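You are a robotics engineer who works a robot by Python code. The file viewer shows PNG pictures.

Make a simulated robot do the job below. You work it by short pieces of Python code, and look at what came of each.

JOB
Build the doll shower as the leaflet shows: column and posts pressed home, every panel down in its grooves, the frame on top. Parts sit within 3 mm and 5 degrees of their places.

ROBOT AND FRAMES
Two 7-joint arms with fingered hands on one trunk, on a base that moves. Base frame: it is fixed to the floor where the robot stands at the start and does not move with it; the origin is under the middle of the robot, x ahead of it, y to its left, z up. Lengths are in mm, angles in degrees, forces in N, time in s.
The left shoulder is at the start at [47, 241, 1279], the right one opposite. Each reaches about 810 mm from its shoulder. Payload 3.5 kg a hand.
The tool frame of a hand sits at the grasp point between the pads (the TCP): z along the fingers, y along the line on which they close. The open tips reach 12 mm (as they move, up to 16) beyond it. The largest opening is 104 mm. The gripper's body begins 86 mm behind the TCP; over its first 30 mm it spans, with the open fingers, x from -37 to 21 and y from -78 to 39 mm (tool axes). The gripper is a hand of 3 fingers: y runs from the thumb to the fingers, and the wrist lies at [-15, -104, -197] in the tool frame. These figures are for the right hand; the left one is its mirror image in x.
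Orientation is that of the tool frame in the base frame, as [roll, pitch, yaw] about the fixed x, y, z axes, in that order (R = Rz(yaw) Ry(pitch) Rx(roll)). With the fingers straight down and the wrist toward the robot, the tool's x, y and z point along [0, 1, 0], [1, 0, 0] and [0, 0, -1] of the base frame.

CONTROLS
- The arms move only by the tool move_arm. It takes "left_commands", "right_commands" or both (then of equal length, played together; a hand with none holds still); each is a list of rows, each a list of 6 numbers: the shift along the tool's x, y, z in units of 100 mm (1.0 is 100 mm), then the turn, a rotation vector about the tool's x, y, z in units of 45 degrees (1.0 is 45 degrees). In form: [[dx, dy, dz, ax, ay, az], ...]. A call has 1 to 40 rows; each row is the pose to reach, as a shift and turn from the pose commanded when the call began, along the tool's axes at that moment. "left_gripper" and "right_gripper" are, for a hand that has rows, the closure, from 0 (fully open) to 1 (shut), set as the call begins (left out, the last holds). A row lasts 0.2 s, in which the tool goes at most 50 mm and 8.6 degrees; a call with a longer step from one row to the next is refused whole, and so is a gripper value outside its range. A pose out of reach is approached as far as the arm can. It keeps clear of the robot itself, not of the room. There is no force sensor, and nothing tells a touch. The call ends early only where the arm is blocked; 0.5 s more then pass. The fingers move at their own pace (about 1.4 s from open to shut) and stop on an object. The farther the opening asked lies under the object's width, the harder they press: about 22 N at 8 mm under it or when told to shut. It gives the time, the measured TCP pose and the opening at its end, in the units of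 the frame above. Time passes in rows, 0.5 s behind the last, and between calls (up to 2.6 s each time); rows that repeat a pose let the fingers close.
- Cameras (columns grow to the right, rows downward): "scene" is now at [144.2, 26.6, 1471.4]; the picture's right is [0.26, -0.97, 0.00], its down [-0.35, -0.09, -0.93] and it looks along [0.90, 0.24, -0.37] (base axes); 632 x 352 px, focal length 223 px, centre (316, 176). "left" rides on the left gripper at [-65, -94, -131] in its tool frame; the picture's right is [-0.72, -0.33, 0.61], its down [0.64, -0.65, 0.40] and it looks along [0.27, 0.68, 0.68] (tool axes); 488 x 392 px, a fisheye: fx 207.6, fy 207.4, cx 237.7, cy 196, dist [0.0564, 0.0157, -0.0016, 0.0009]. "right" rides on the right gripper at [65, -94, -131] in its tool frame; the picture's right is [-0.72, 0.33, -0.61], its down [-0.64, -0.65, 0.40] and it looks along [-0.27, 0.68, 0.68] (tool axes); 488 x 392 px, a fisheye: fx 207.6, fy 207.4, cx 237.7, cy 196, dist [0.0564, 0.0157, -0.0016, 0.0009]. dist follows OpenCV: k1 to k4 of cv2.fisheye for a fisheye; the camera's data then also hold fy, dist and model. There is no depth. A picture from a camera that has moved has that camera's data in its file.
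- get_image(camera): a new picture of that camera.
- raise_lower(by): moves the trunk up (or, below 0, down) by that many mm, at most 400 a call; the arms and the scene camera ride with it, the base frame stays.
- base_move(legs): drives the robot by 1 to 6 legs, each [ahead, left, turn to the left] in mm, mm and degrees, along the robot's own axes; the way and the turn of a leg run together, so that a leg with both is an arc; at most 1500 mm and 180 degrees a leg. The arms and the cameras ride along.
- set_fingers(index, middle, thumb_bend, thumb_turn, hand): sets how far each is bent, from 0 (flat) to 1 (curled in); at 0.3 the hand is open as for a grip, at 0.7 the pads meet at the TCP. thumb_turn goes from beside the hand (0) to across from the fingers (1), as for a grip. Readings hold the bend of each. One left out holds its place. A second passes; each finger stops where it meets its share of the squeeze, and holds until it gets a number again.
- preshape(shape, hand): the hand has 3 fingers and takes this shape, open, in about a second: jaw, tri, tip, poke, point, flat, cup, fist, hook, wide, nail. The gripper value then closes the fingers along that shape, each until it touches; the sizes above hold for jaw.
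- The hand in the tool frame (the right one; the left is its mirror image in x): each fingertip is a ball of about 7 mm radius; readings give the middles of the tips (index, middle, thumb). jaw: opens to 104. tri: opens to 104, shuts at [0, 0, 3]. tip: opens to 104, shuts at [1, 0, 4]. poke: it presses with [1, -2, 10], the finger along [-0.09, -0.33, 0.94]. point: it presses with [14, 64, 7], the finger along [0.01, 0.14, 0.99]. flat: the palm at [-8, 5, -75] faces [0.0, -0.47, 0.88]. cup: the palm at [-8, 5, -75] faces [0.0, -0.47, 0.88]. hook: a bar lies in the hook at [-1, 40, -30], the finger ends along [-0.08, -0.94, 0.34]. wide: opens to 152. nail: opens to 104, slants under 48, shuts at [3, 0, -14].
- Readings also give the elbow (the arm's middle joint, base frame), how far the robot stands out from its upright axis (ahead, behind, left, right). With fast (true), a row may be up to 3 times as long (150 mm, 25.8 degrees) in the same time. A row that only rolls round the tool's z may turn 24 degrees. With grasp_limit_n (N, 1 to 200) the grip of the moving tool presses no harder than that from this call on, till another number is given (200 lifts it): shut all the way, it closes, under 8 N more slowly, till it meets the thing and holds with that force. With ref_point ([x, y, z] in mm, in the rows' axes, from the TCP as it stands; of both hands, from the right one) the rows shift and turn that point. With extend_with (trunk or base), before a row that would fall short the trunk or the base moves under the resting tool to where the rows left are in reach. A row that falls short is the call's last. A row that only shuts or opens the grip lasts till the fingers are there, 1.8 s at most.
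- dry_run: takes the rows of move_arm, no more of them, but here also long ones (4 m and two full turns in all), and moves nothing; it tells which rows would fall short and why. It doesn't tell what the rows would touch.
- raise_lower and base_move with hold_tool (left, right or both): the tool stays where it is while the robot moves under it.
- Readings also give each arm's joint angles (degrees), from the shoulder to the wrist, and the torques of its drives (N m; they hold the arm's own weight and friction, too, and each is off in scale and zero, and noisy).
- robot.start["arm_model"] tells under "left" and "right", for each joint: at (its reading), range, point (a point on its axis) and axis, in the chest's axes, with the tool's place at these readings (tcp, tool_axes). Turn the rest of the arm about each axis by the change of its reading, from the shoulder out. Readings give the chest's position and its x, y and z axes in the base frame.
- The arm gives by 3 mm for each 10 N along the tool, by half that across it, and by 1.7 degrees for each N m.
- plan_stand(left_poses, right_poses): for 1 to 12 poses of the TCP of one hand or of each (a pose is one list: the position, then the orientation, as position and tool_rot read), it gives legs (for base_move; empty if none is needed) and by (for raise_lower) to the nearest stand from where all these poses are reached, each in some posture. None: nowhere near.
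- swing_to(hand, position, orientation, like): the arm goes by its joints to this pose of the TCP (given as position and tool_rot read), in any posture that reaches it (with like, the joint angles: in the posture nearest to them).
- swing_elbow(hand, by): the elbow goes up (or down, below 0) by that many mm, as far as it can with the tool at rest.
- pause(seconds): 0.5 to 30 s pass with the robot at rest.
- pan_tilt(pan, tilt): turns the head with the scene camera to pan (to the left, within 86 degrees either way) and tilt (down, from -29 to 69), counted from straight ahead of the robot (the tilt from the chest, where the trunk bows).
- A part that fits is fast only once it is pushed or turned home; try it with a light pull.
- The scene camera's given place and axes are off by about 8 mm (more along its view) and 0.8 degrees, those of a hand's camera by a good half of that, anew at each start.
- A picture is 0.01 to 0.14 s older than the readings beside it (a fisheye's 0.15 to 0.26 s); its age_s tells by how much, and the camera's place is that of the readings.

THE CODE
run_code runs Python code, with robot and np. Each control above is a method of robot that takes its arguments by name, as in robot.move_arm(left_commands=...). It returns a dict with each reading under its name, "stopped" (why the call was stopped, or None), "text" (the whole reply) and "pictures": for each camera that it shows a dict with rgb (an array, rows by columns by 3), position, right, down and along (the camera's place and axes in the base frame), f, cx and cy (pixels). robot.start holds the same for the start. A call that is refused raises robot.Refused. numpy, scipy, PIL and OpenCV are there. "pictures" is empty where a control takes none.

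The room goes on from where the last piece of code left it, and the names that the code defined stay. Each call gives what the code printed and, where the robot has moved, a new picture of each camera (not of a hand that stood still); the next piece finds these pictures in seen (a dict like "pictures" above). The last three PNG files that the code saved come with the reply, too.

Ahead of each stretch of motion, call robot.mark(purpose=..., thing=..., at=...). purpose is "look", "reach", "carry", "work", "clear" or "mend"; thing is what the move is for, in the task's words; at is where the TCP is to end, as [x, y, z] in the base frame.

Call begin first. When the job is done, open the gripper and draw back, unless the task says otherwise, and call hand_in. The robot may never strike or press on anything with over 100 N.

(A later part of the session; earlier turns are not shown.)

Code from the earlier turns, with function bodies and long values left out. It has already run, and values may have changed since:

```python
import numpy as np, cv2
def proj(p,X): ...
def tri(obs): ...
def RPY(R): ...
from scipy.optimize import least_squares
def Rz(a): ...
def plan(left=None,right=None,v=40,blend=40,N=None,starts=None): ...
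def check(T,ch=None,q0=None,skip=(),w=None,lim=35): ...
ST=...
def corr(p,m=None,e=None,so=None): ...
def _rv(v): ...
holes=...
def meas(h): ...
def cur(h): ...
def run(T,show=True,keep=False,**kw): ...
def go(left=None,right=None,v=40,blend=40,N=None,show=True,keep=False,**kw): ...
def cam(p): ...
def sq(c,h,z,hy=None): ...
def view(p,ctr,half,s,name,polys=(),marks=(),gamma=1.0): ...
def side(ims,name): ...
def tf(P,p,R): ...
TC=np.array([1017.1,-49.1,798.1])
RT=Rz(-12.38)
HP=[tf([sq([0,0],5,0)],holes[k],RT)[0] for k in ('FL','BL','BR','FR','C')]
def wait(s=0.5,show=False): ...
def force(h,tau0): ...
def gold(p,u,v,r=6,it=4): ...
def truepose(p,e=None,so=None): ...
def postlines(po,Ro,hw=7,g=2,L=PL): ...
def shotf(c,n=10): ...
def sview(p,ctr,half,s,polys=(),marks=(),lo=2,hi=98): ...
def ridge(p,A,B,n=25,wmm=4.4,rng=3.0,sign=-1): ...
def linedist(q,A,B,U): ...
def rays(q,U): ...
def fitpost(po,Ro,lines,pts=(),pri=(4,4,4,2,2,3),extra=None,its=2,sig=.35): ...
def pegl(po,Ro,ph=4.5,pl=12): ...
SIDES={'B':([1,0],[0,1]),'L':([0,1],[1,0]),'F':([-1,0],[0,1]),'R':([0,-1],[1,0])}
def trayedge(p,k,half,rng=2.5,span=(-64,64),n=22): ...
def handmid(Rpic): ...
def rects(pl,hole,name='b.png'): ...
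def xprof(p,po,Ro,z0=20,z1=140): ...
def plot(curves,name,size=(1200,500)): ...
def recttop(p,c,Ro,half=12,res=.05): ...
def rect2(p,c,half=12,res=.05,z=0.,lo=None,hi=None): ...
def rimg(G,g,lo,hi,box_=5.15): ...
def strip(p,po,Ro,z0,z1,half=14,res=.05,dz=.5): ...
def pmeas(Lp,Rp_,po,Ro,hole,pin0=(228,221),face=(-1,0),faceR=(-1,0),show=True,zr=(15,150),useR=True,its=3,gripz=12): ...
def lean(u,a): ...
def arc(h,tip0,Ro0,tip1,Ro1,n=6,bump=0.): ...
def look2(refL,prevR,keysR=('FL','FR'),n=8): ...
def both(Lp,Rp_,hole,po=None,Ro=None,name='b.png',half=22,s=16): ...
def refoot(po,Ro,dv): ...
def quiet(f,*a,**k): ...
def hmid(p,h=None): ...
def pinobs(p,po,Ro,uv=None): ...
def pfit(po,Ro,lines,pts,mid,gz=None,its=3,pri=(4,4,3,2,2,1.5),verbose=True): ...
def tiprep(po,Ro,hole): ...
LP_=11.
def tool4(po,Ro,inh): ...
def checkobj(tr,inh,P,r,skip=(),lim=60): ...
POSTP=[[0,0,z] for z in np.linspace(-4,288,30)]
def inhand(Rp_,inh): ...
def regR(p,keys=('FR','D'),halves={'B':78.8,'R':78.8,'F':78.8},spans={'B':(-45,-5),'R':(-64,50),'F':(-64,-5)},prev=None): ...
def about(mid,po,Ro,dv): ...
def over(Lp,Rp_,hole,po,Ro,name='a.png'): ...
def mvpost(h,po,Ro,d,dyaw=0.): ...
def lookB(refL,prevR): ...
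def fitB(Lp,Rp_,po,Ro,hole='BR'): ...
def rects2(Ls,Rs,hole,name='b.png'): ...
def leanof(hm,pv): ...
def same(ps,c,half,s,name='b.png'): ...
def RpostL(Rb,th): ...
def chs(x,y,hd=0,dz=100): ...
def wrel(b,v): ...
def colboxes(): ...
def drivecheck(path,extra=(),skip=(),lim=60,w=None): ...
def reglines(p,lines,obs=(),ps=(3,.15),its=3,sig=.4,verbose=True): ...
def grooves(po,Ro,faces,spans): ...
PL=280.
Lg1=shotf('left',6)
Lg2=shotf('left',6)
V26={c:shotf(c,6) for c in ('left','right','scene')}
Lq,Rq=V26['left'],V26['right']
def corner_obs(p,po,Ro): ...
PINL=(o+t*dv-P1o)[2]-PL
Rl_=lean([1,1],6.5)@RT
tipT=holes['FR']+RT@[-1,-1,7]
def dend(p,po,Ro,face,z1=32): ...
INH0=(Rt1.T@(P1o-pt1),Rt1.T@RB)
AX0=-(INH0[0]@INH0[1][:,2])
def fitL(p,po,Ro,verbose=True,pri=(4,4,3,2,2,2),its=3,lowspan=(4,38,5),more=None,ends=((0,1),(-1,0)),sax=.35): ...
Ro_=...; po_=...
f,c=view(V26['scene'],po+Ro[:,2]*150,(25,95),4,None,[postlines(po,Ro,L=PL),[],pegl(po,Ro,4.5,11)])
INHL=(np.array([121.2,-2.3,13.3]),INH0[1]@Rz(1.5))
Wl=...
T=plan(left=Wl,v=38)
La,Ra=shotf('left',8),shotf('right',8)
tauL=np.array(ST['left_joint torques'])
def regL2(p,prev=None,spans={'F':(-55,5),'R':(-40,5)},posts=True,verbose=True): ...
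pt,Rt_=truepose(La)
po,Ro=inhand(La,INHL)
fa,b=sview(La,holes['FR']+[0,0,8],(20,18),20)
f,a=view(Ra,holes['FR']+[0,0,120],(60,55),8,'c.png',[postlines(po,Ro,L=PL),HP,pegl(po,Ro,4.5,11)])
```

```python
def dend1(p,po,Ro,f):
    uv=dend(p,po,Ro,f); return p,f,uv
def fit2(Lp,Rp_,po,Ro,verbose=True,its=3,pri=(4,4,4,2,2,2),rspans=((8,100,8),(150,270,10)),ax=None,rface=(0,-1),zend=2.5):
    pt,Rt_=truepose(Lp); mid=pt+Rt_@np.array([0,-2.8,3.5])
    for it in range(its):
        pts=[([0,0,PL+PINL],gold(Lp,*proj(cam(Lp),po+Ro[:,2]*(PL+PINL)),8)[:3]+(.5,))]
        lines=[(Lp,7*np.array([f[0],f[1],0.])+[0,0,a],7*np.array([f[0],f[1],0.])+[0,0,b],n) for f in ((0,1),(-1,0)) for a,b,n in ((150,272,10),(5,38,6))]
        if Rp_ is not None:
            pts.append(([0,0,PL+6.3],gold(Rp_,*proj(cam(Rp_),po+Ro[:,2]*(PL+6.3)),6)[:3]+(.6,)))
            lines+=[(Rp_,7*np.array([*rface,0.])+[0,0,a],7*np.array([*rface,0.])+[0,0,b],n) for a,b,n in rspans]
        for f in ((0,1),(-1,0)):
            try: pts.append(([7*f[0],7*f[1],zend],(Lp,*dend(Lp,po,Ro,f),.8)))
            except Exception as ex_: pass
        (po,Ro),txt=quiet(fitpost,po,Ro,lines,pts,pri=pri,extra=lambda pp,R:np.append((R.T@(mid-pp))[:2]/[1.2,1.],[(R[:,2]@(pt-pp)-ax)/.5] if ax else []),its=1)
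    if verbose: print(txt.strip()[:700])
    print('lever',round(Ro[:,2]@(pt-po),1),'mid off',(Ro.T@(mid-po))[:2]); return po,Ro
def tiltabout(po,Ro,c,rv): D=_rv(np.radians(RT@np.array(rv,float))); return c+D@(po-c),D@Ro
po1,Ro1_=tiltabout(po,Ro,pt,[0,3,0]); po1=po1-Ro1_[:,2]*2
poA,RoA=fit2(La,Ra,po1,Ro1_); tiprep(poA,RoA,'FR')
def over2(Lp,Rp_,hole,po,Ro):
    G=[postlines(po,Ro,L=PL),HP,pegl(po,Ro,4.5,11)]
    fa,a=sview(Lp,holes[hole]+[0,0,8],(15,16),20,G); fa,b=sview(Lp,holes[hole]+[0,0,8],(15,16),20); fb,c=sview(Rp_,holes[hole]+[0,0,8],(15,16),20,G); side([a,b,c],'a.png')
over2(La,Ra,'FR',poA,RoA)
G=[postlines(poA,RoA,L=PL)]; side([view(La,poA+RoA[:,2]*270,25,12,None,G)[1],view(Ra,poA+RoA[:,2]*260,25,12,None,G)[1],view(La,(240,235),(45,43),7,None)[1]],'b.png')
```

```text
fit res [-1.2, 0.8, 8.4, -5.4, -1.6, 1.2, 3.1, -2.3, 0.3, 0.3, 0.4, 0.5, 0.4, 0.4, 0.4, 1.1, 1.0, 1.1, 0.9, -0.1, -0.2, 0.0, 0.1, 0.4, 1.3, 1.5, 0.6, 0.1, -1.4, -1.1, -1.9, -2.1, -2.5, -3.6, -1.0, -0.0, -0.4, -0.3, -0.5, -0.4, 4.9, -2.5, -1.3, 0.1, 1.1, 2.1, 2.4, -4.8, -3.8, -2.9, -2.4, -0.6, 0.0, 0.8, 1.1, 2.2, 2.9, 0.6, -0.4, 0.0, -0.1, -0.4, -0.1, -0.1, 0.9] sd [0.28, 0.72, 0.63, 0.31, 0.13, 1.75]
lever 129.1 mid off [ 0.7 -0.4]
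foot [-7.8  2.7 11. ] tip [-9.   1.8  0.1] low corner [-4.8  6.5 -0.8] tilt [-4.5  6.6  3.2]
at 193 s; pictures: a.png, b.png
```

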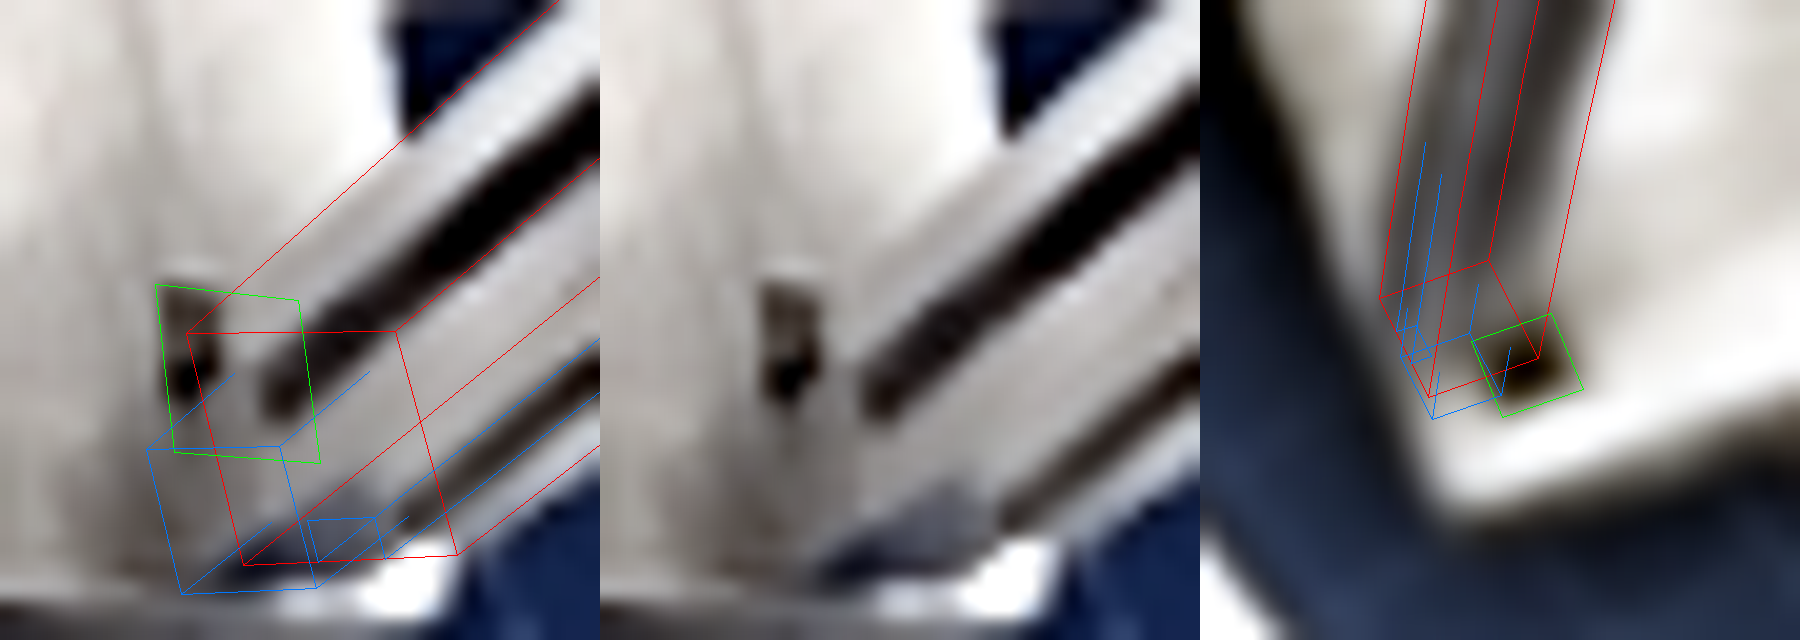

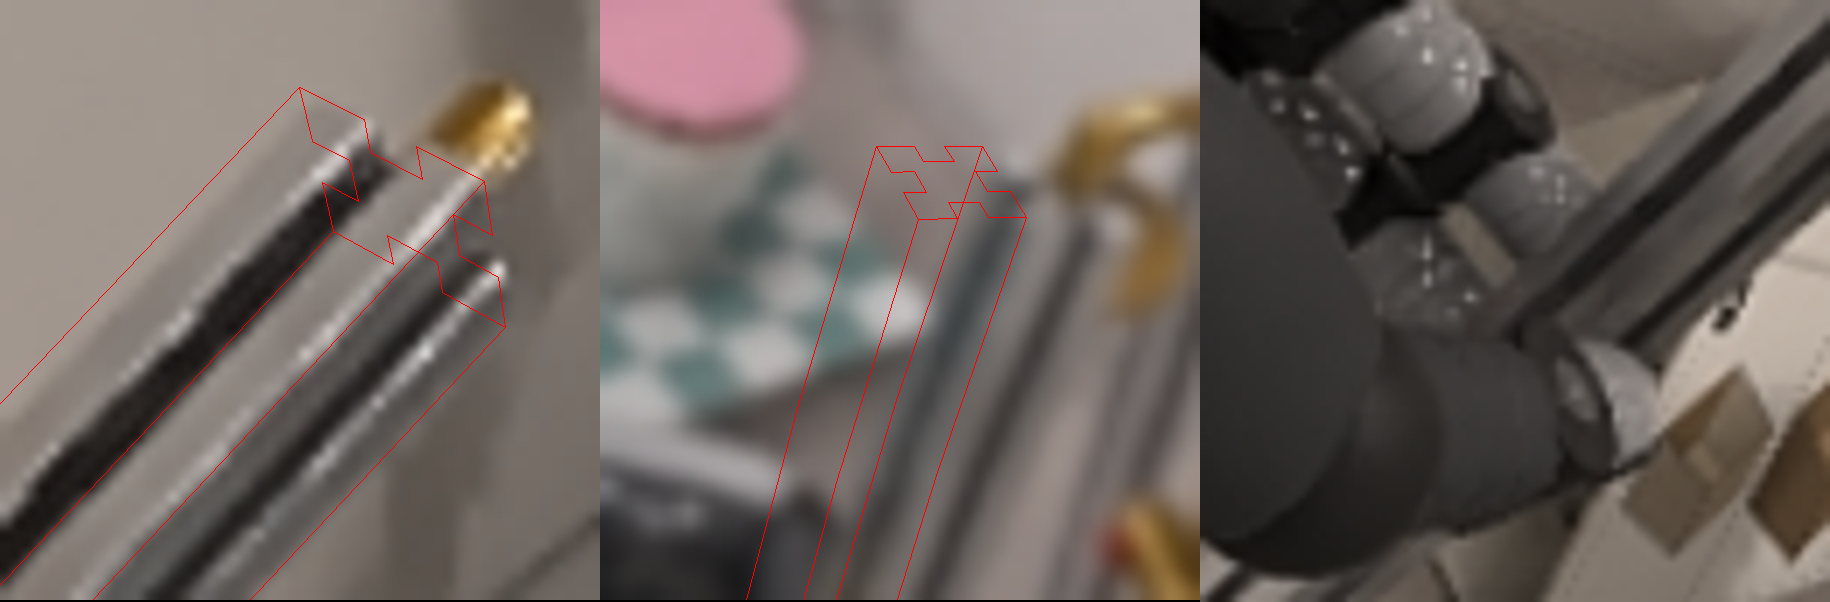

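```python
fr_,_=view(Ra,poA+RoA[:,2]*260,25,12,None); gR=gold(Ra,*fr_(1078-600,170)[1:3],3.5); gL=gold(La,389,99,8)
pin,rs=tri([(cam(La),*gL[1:3]),(cam(Ra),*gR[1:3])]); print(pin,rs)
mid=pt+Rt_@np.array([0,-2.8,3.5]); ez=(pin-mid)/np.linalg.norm(pin-mid); print(np.linalg.norm(pin-mid))
Ro1_=_rv(np.cross(Ro[:,2],ez))@Ro; po1=pin-ez*(PL+7); tiprep(po1,Ro1_,'FR')
def fit2(Lp,Rp_,po,Ro,verbose=True,its=3,pri=(3,3,3,1,1,2),rspans=((8,100,8),(150,270,10)),ax=None,rface=(0,-1),zend=2.5,rpin=True):
    pt,Rt_=truepose(Lp); mid=pt+Rt_@np.array([0,-2.8,3.5])
    for it in range(its):
        pts=[([0,0,PL+PINL],gold(Lp,*proj(cam(Lp),po+Ro[:,2]*(PL+PINL)),8)[:3]+(.5,))]
        lines=[(Lp,7*np.array([f[0],f[1],0.])+[0,0,a],7*np.array([f[0],f[1],0.])+[0,0,b],n) for f in ((0,1),(-1,0)) for a,b,n in ((150,272,10),(5,38,6))]
        if Rp_ is not None:
            if rpin: pts.append(([0,0,PL+6.3],gold(Rp_,*proj(cam(Rp_),po+Ro[:,2]*(PL+6.3)),3.5)[:3]+(.8,)))
            lines+=[(Rp_,7*np.array([*rface,0.])+[0,0,a],7*np.array([*rface,0.])+[0,0,b],n) for a,b,n in rspans]
        for f in ((0,1),(-1,0)):
            try: pts.append(([7*f[0],7*f[1],zend],(Lp,*dend(Lp,po,Ro,f),.8)))
            except Exception as ex_: pass
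        (po,Ro),txt=quiet(fitpost,po,Ro,lines,pts,pri=pri,extra=lambda pp,R:np.append((R.T@(mid-pp))[:2]/[1.2,1.],[(R[:,2]@(pt-pp)-ax)/.5] if ax else []),its=1)
    if verbose: print(txt.strip()[:700])
    print('lever',round(Ro[:,2]@(pt-po),1),'mid off',(Ro.T@(mid-po))[:2]); return po,Ro
poA,RoA=fit2(La,Ra,po1,Ro1_); tiprep(poA,RoA,'FR'); over2(La,Ra,'FR',poA,RoA)
G=[postlines(poA,RoA,L=PL)]; side([view(La,poA+RoA[:,2]*270,25,12,None,G)[1],view(Ra,poA+RoA[:,2]*260,25,12,None,G)[1]],'b.png')
```

```text
[ 977.8  -86.5 1102.3] [1.2, 1.2]
167.8530012286651
foot [-11.7  12.6  20.8] tip [-13.4  12.5   9.9] low corner [-8.9 17.   9.2] tilt [-0.4  9.  -0.2]
fit res [-0.4, 0.1, 0.6, -0.9, -2.9, 1.6, 2.5, -1.2, 0.4, 0.3, 0.2, -0.0, 0.2, 0.4, 0.2, 0.2, 0.5, 1.1, -7.2, 1.2, 0.8, 1.1, 1.3, 1.3, 1.9, -0.4, 1.3, 0.5, -0.6, -0.4, -0.9, -1.1, -2.2, -2.2, -2.1, -0.2, -0.7, -0.6, -0.6, -0.6, -2.3, -3.3, 5.7, 5.8, 5.9, -5.0, -5.4, -5.8, 1.8, 1.2, 1.2, 0.9, 0.2, -0.4, -0.6, -1.6, 0.2, 0.1, 0.0, 0.0, -0.0, 0.1, -0.0, 0.3] sd [0.33, 0.85, 0.6, 0.32, 0.12, 1.63]
lever 118.4 mid off [0.3 0.1]
foot [-12.5  12.6  21.9] tip [-14.3  12.5  11. ] low corner [-9.7  8.2 10.3] tilt [0.  9.4 2.1]
at 193 s; pictures: a.png, b.png
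```

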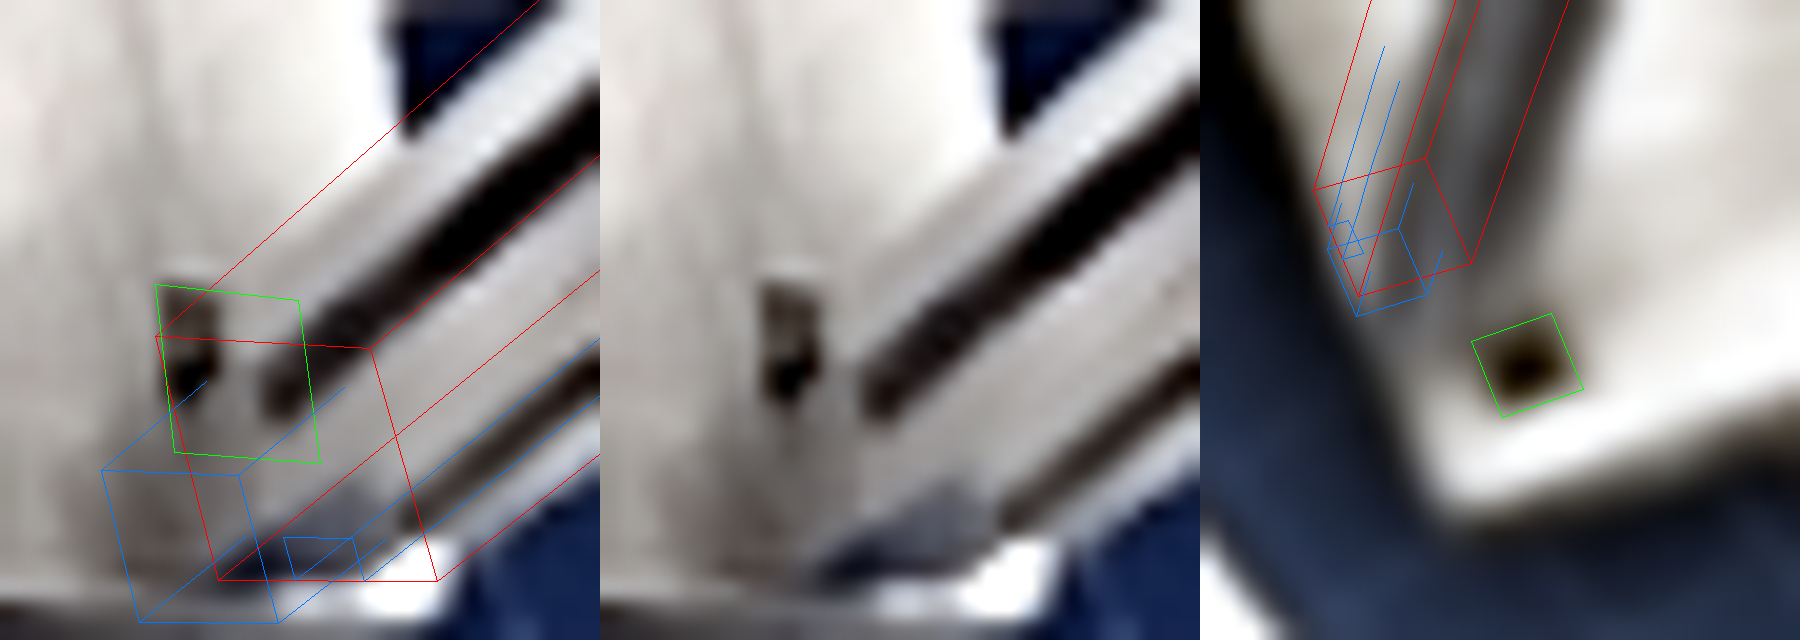

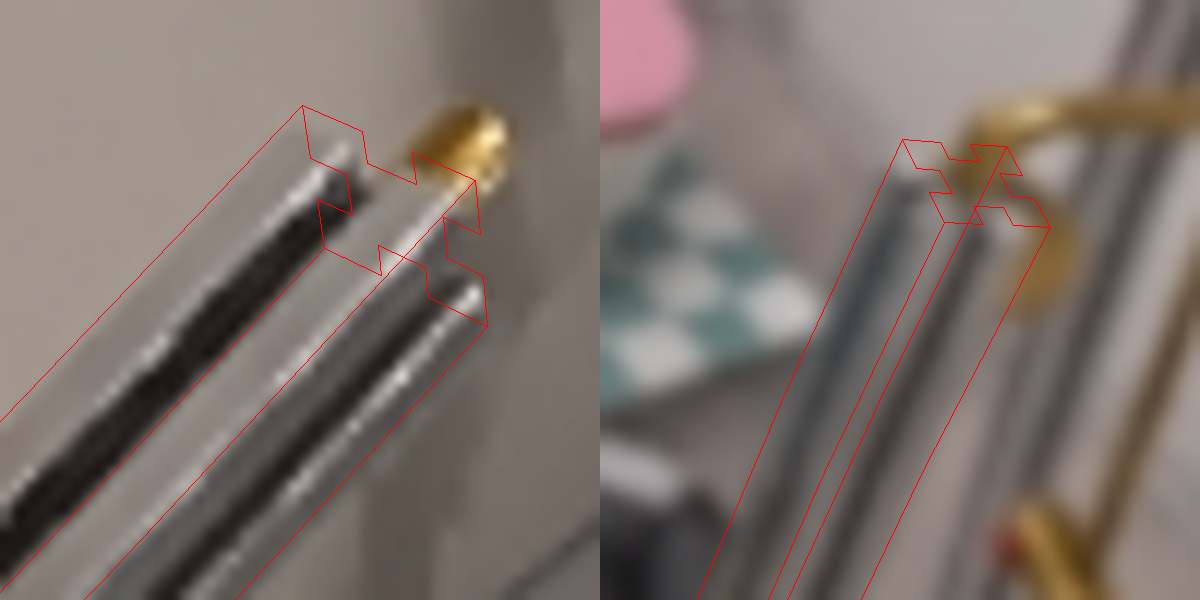

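```python
def fit2(Lp,Rp_,po,Ro,verbose=True,its=3,pri=(3,3,3,1,1,2),rspans=((8,100,8),(150,270,10)),ax=None,rface=(0,-1),zend=2.5,rpin=False,smid=4):
    pt,Rt_=truepose(Lp); mid=pt+Rt_@np.array([0,-2.8,3.5])
    for it in range(its):
        pts=[([0,0,PL+PINL],gold(Lp,*proj(cam(Lp),po+Ro[:,2]*(PL+PINL)),8)[:3]+(.5,))]
        lines=[(Lp,7*np.array([f[0],f[1],0.])+[0,0,a],7*np.array([f[0],f[1],0.])+[0,0,b],n) for f in ((0,1),(-1,0)) for a,b,n in ((150,272,10),(5,38,6))]
        if Rp_ is not None:
            if rpin: pts.append(([0,0,PL+6.3],gold(Rp_,*proj(cam(Rp_),po+Ro[:,2]*(PL+6.3)),3.5)[:3]+(.8,)))
            lines+=[(Rp_,7*np.array([*rface,0.])+[0,0,a],7*np.array([*rface,0.])+[0,0,b],n) for a,b,n in rspans]
        for f in ((0,1),(-1,0)):
            try: pts.append(([7*f[0],7*f[1],zend],(Lp,*dend(Lp,po,Ro,f),.8)))
            except Exception as ex_: pass
        (po,Ro),txt=quiet(fitpost,po,Ro,lines,pts,pri=pri,extra=lambda pp,R:np.append((R.T@(mid-pp))[:2]/smid,[(R[:,2]@(pt-pp)-ax)/.5] if ax else []),its=1)
    if verbose: print(txt.strip()[:700])
    print('lever',round(Ro[:,2]@(pt-po),1),'mid off',(Ro.T@(mid-po))[:2]); return po,Ro
f0=holes['FR']+RT@[-7.5,3.5,14]; ez=(pin-f0)/np.linalg.norm(pin-f0); Ro1_=_rv(np.cross(RoA[:,2],ez))@RoA
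poA,RoA=fit2(La,Ra,f0,Ro1_); tiprep(poA,RoA,'FR'); over2(La,Ra,'FR',poA,RoA)
G=[postlines(poA,RoA,L=PL)]; side([view(La,poA+RoA[:,2]*270,25,12,None,G)[1],view(Ra,poA+RoA[:,2]*160,(35,60),7,None,G)[1]],'b.png')
```

```text
fit res [-0.7, -1.1, 2.1, -1.6, -6.4, 5.2, 0.1, -0.1, -0.4, -0.5, 0.1, 0.1, -0.0, 0.0, 0.4, 1.0, 0.1, -0.2, 0.0, 0.1, 0.3, -0.1, 2.0, 0.1, 0.8, 0.8, -0.3, 0.1, -1.3, -0.5, -2.1, -2.1, 0.1, -0.4, -0.1, -0.3, -0.1, -0.1, 5.4, -1.3, -0.6, -0.0, 0.3, -0.0, 0.2, -0.4, -0.9, -0.7, -0.4, -0.5, -0.1, 0.2, 0.1, 0.1, 0.5, 0.2, -0.4, 0.9, 0.0, 0.0, -0.0, 0.1, -0.0, 0.3] sd [0.24, 0.59, 0.62, 0.29, 0.08, 1.61]
lever 120.0 mid off [-1.8  3.4]
foot [-7.8  5.5 19.9] tip [-9.4  5.1  9. ] low corner [-5.5 10.1  8.2] tilt [-1.3  8.3  6.4]
at 193 s; pictures: a.png, b.png
```

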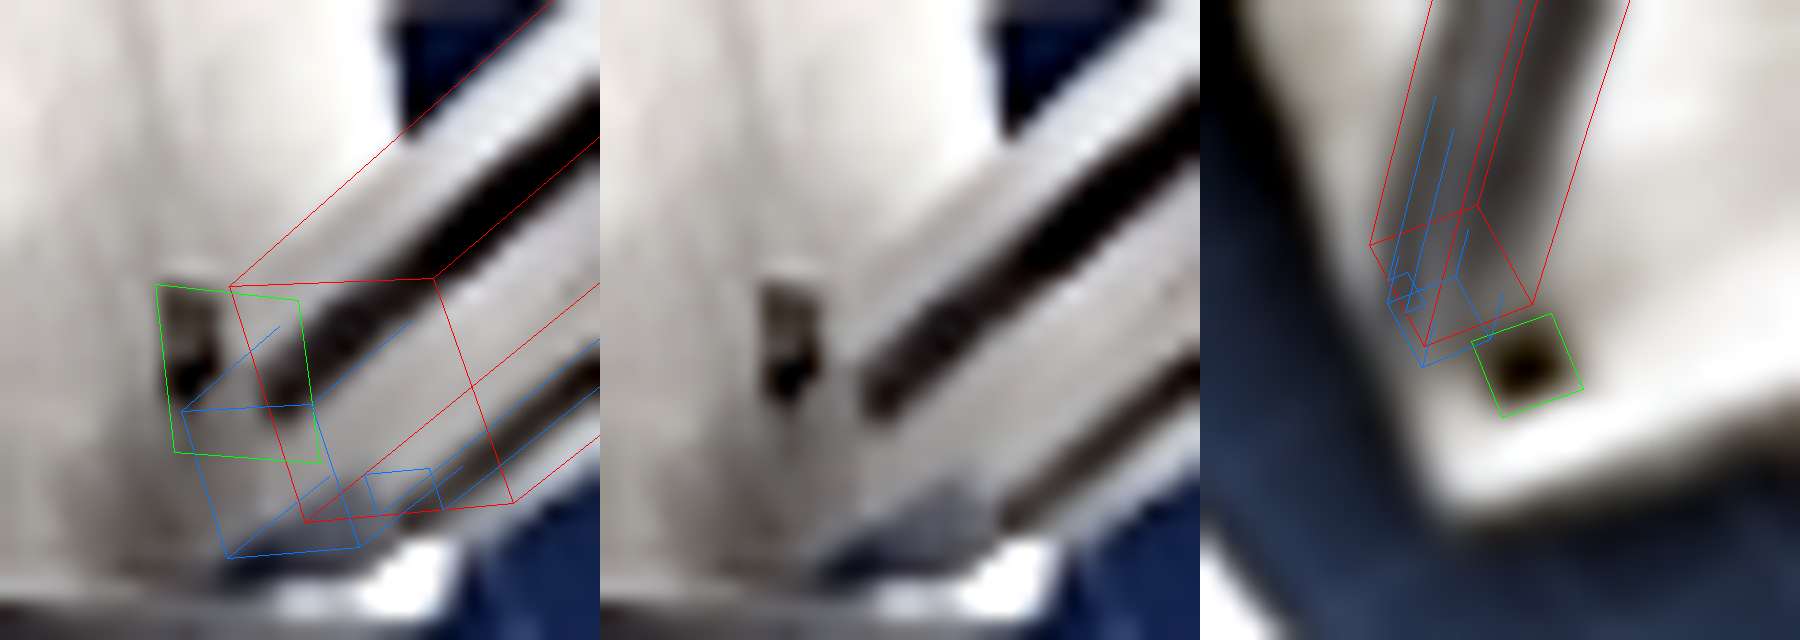

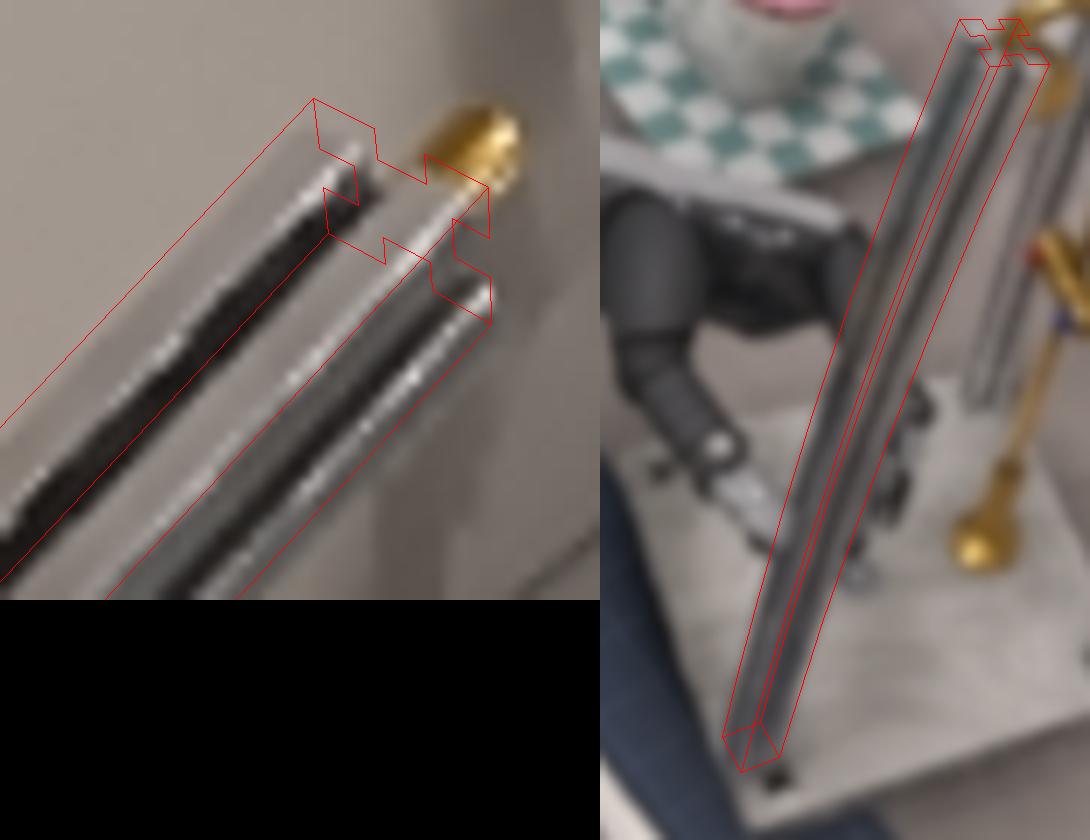

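```python
tipA=holes['FR']+RT@[-10.2,5,7.8]
Rt2=lean([1,1],8)@RT; print(RPY(RT.T@Rt2))
RoA2=_rv(RoA[:,2]*np.radians(-2.5))@RoA
tip1=holes['FR']+RT@[-1,-1,4.5]
W_=arc('left',tipA,RoA2,tip1,Rt2,n=3)
T=plan(left=W_,N=6,blend=0); check(T,w={'left':9},lim=40)
robot.mark(purpose='carry',thing='post',at=W_[-1][0].tolist())
run(T,keep=True,show=False,grasp_limit_n=10); wait(.8)
Lb,Rb_=shotf('left',8),shotf('right',8); Rb_['E']=Rq['E']; regL2(Lb,La,verbose=False); print(Lb['tips']['left'].tolist(),ST['left_gripper_width'],gold(Lb,389,99,8)[1:3],gold(La,389,99,8)[1:3])
poB,RoB=fit2(Lb,Rb_,tip1+LP_*Rt2[:,2],Rt2); tiprep(poB,RoB,'FR'); over2(Lb,Rb_,'FR',poB,RoB)
G=[postlines(poB,RoB,L=PL)]; side([view(Lb,poB+RoB[:,2]*270,25,12,None,G)[1],view(Rb_,poB+RoB[:,2]*160,(35,60),7,None,G)[1]],'b.png')
```

```text
[-5.7  5.6 -0.3]
left rows 6 ikerr 0.0 limit margin (17, 2) q [41.0, -6.0, -27.0, 21.0, 128.0, -62.0, -36.0] elbow [ 711.7  200.5 1078.2] {'bottles': (19, 'wrist', 5), 'coltube': (36, 'finger', 5), 'mixer': (18, 'finger', 5)}
[[-6.0, 9.4, 3.6], [11.0, 8.1, 3.0], [-0.6, -15.3, 2.3]] 7.4 (np.float64(392.8252876501519), np.float64(97.51863838433123)) (np.float64(387.87332155836344), np.float64(97.88674572869081))
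fit res [0.1, -0.2, -6.5, 5.1, 3.5, -1.7, 0.4, -0.1, -0.3, -0.1, -0.1, 0.0, 0.1, 0.5, 0.2, 0.7, 0.3, 0.3, 0.6, 0.4, 0.2, 0.2, 2.5, 1.2, 1.1, 0.9, 0.3, 0.1, -1.2, -1.7, -1.5, -2.0, -1.9, -0.7, -0.6, -0.5, -0.3, -0.3, 1.0, 1.1, -1.0, -0.3, -0.0, -0.0, -0.0, -0.7, -0.7, -0.6, -0.3, -0.5, -0.3, 0.2, 0.2, 0.3, 0.3, 0.4, -0.1, 1.0, -0.0, -0.1, 0.0, -0.1, -0.1, -0.4] sd [0.21, 0.69, 0.58, 0.24, 0.19, 1.7]
lever 118.6 mid off [-0.3  3.8]
foot [ 6.  -5.  16.8] tip [ 5.3 -6.3  5.9] low corner [ 9.9 -2.   5.1] tilt [-7.2  3.3 -1.6]
at 196 s; pictures: scene, left, a.png, b.png
```

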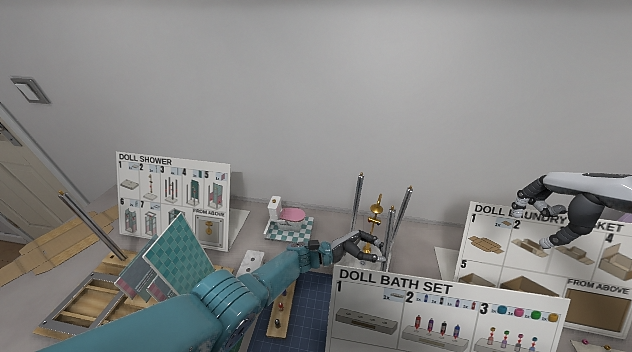

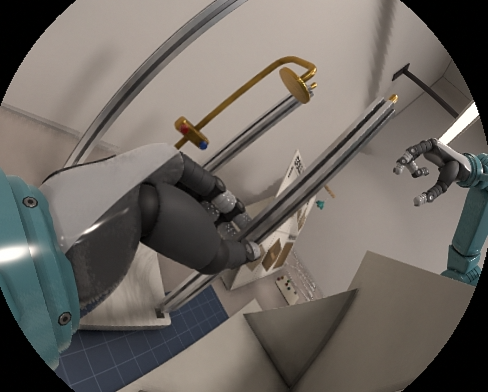

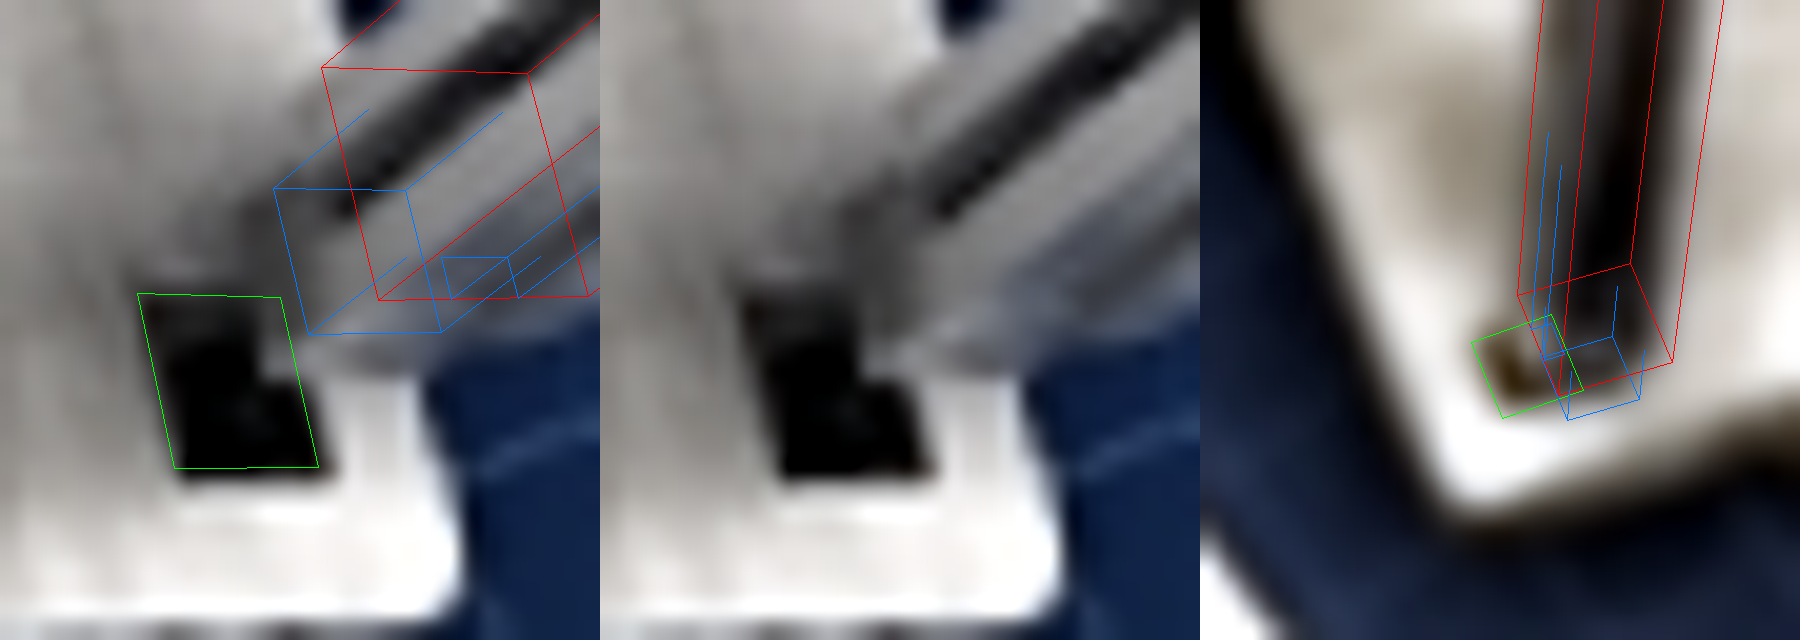

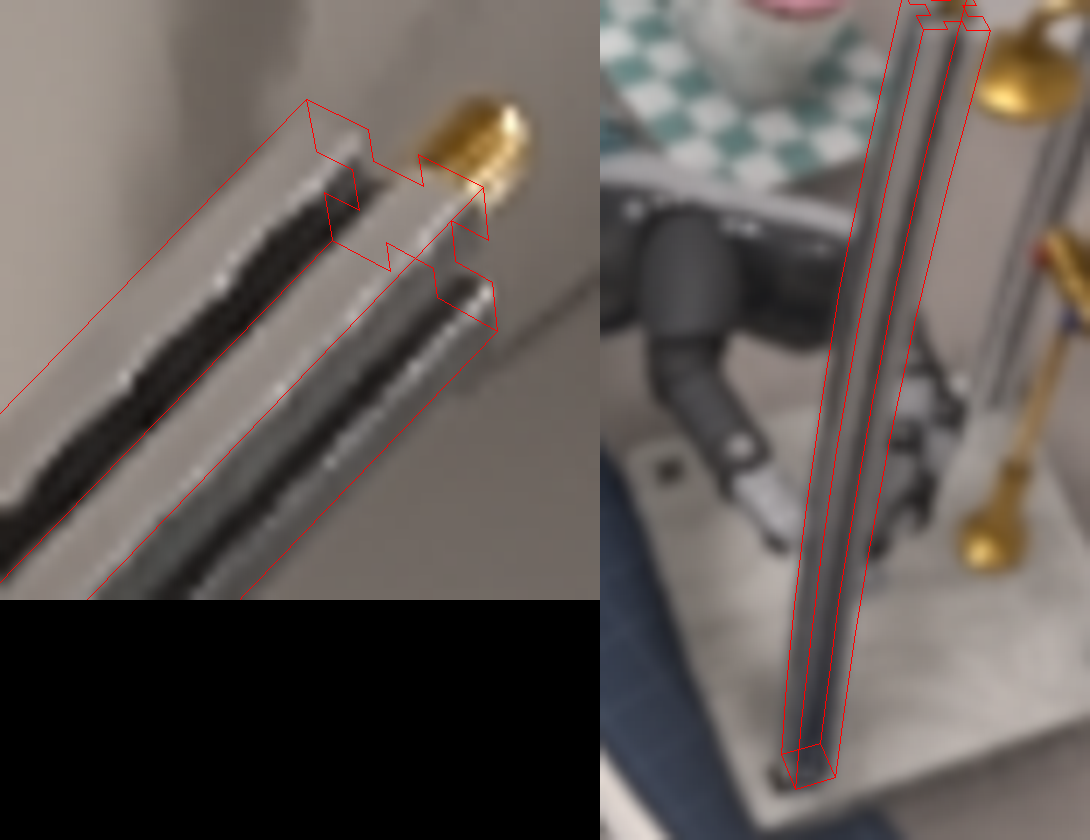

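```python
fa,_=sview(Lb,holes['FR']+[0,0,8],(15,16),20)
def fit3(Lp,po,Ro,corner=None,its=3,pri=(4,4,4,2,2,2),ax=(121.8,1.5),zend=-.5,verbose=True,ends=((0,1),),smid=1.):
    pt,Rt_=truepose(Lp); mid=pt+Rt_@np.array([0,-2.8,3.3])
    for it in range(its):
        pts=[([0,0,PL+PINL],gold(Lp,*proj(cam(Lp),po+Ro[:,2]*(PL+PINL)),8)[:3]+(.5,))]
        if corner: pts.append(([-4.3,4.3,-11],corner+(.4,)))
        lines=[(Lp,7*np.array([f[0],f[1],0.])+[0,0,a],7*np.array([f[0],f[1],0.])+[0,0,b],n) for f in ((0,1),(-1,0)) for a,b,n in ((150,272,10),(5,38,6))]
        for f in ends:
            try: pts.append(([7*f[0],7*f[1],zend],(Lp,*dend(Lp,po,Ro,f),.8)))
            except Exception as ex_: pass
        (po,Ro),txt=quiet(fitpost,po,Ro,lines,pts,pri=pri,extra=lambda pp,R:np.append((R.T@(mid-pp))[:2]/smid,(R[:,2]@(pt-pp)-ax[0])/ax[1]),its=1)
    if verbose: print(txt.strip()[:700])
    print('lever',round(Ro[:,2]@(pt-po),1),'mid off',(Ro.T@(mid-po))[:2]); return po,Ro
poB,RoB=fit3(Lb,poB+RT@[-1,2.5,-2],RoB,fa(262,380)); tiprep(poB,RoB,'FR'); over2(Lb,Rb_,'FR',poB,RoB)
G=[postlines(poB,RoB,L=PL)]; side([view(Lb,poB+RoB[:,2]*270,25,12,None,G)[1],view(Rb_,poB+RoB[:,2]*170,(35,65),7,None,G)[1]],'b.png')
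S_=shotf('scene',6); view(S_,poB+RoB[:,2]*200,(35,35),12,'c.png',[postlines(poB,RoB,L=PL),postlines(holes['BR'],RT,L=PL)+postlines(holes['BL'],RT,L=PL)]);
```

```text
fit res [-0.7, -0.5, 0.6, -1.8, -8.5, 6.7, 0.4, 0.1, -0.4, -0.1, -0.1, -0.1, 0.2, 0.5, 0.2, 0.5, 0.5, 0.3, 0.3, 0.6, 0.3, 0.3, 2.3, 1.3, 0.8, 0.9, 0.3, -0.1, -1.3, -1.6, -1.5, -2.1, -2.6, -1.1, -0.5, -0.6, -0.4, -0.2, 1.1, 1.3, -0.5, 0.0, -0.0, -0.0, 0.0, 0.0, 0.4] sd [0.31, 1.12, 1.12, 0.57, 0.24, 1.63]
lever 121.0 mid off [1.1 1.3]
foot [ 5.  -3.2 14.2] tip [ 4.4 -4.6  3.3] low corner [8.7 0.1 2.4] tilt [-7.3  3.6  2.2]
at 196 s; pictures: a.png, b.png, c.png
```

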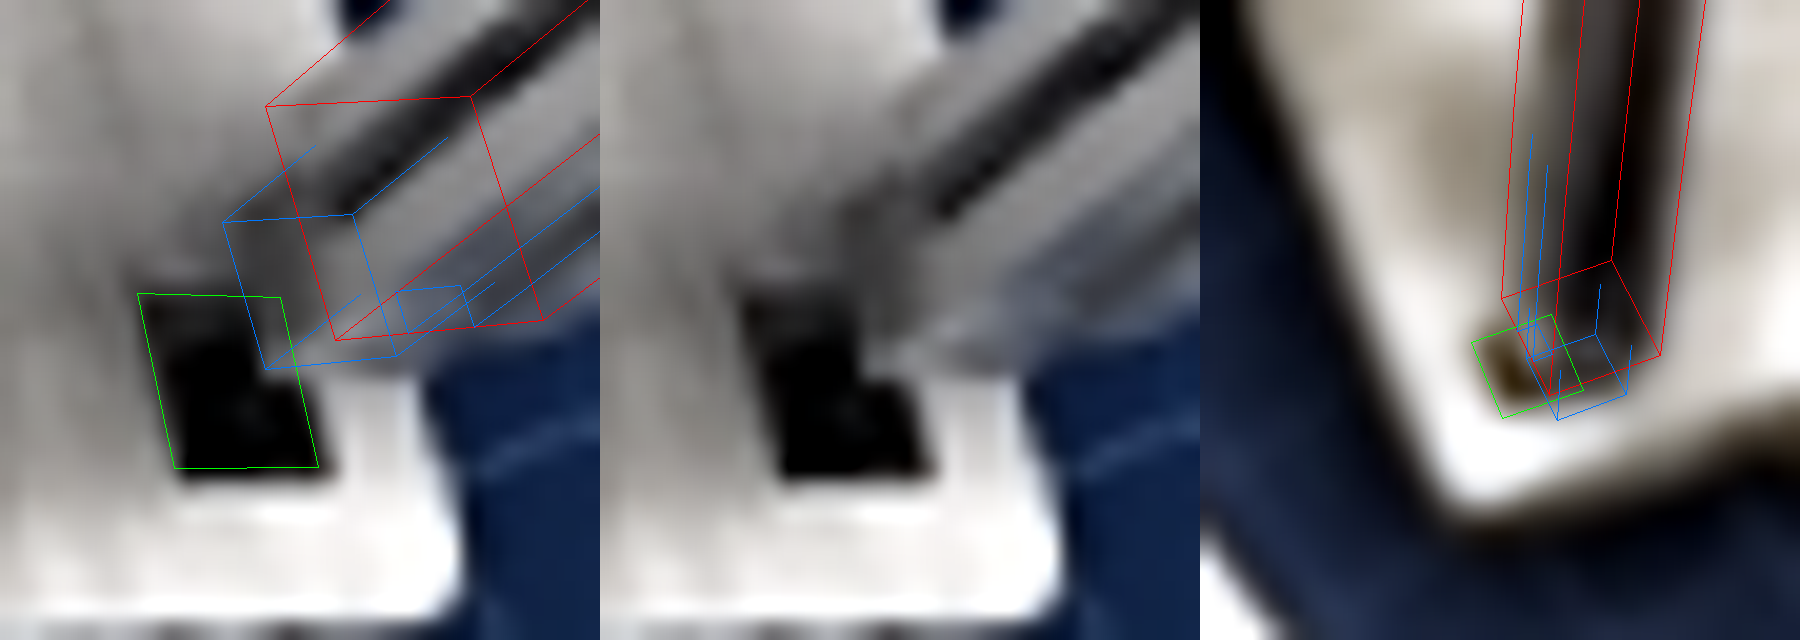

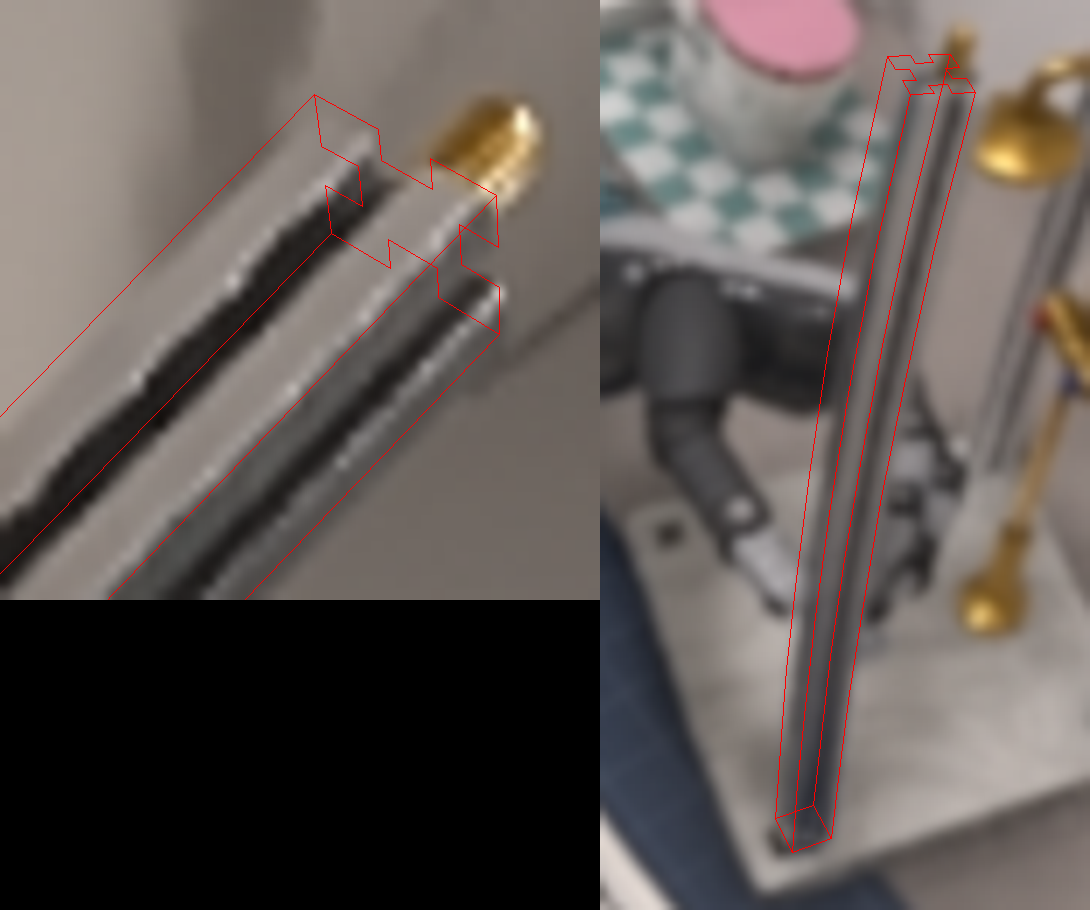

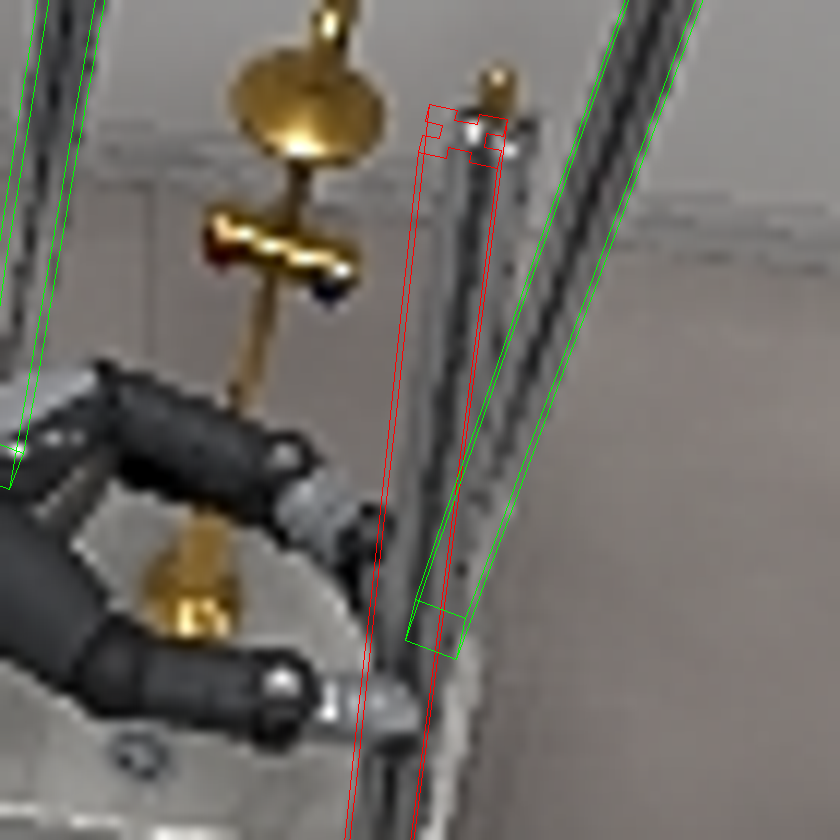

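```python
p,R=cur('left'); d=RT@np.array([-5.2,4.0,-1.0])
robot.mark(purpose='carry',thing='post',at=(p+d).tolist())
go(left=[(p+d,R)],N=5,keep=True,show=False); wait(.6)
def lookL(prev):
    Lp,Rp_=shotf('left',8),shotf('right',8); Rp_['E']=Rq['E']; regL2(Lp,prev,verbose=False)
    print(Lp['tips']['left'].tolist(),ST['left_gripper_width'],np.round(gold(Lp,391,98,8)[1:3],1),'F',force('left',tauL),'dTCP',RT.T@(Lp['tools']['left'][0]-prev['tools']['left'][0]),'dtrue',RT.T@(truepose(Lp)[0]-truepose(prev)[0])); return Lp,Rp_
tauL=np.array(ST['left_joint torques']); Lc,Rc_=lookL(Lb)
over2(Lc,Rc_,'FR',poB+RT@[.2,-.3,-.4]+d,RoB); rects2([Lb,Lc],[Rb_,Rc_],'FR')
```

```text
[[-6.0, 9.4, 3.6], [11.0, 8.1, 3.0], [-0.6, -15.3, 2.3]] 7.9 [385.7  94.9] F [0. 0. 0.] dTCP [-4.5  4.   0.5] dtrue [-4.8  2.6  1. ]
at 198 s; pictures: scene, left, a.png, b.png
```

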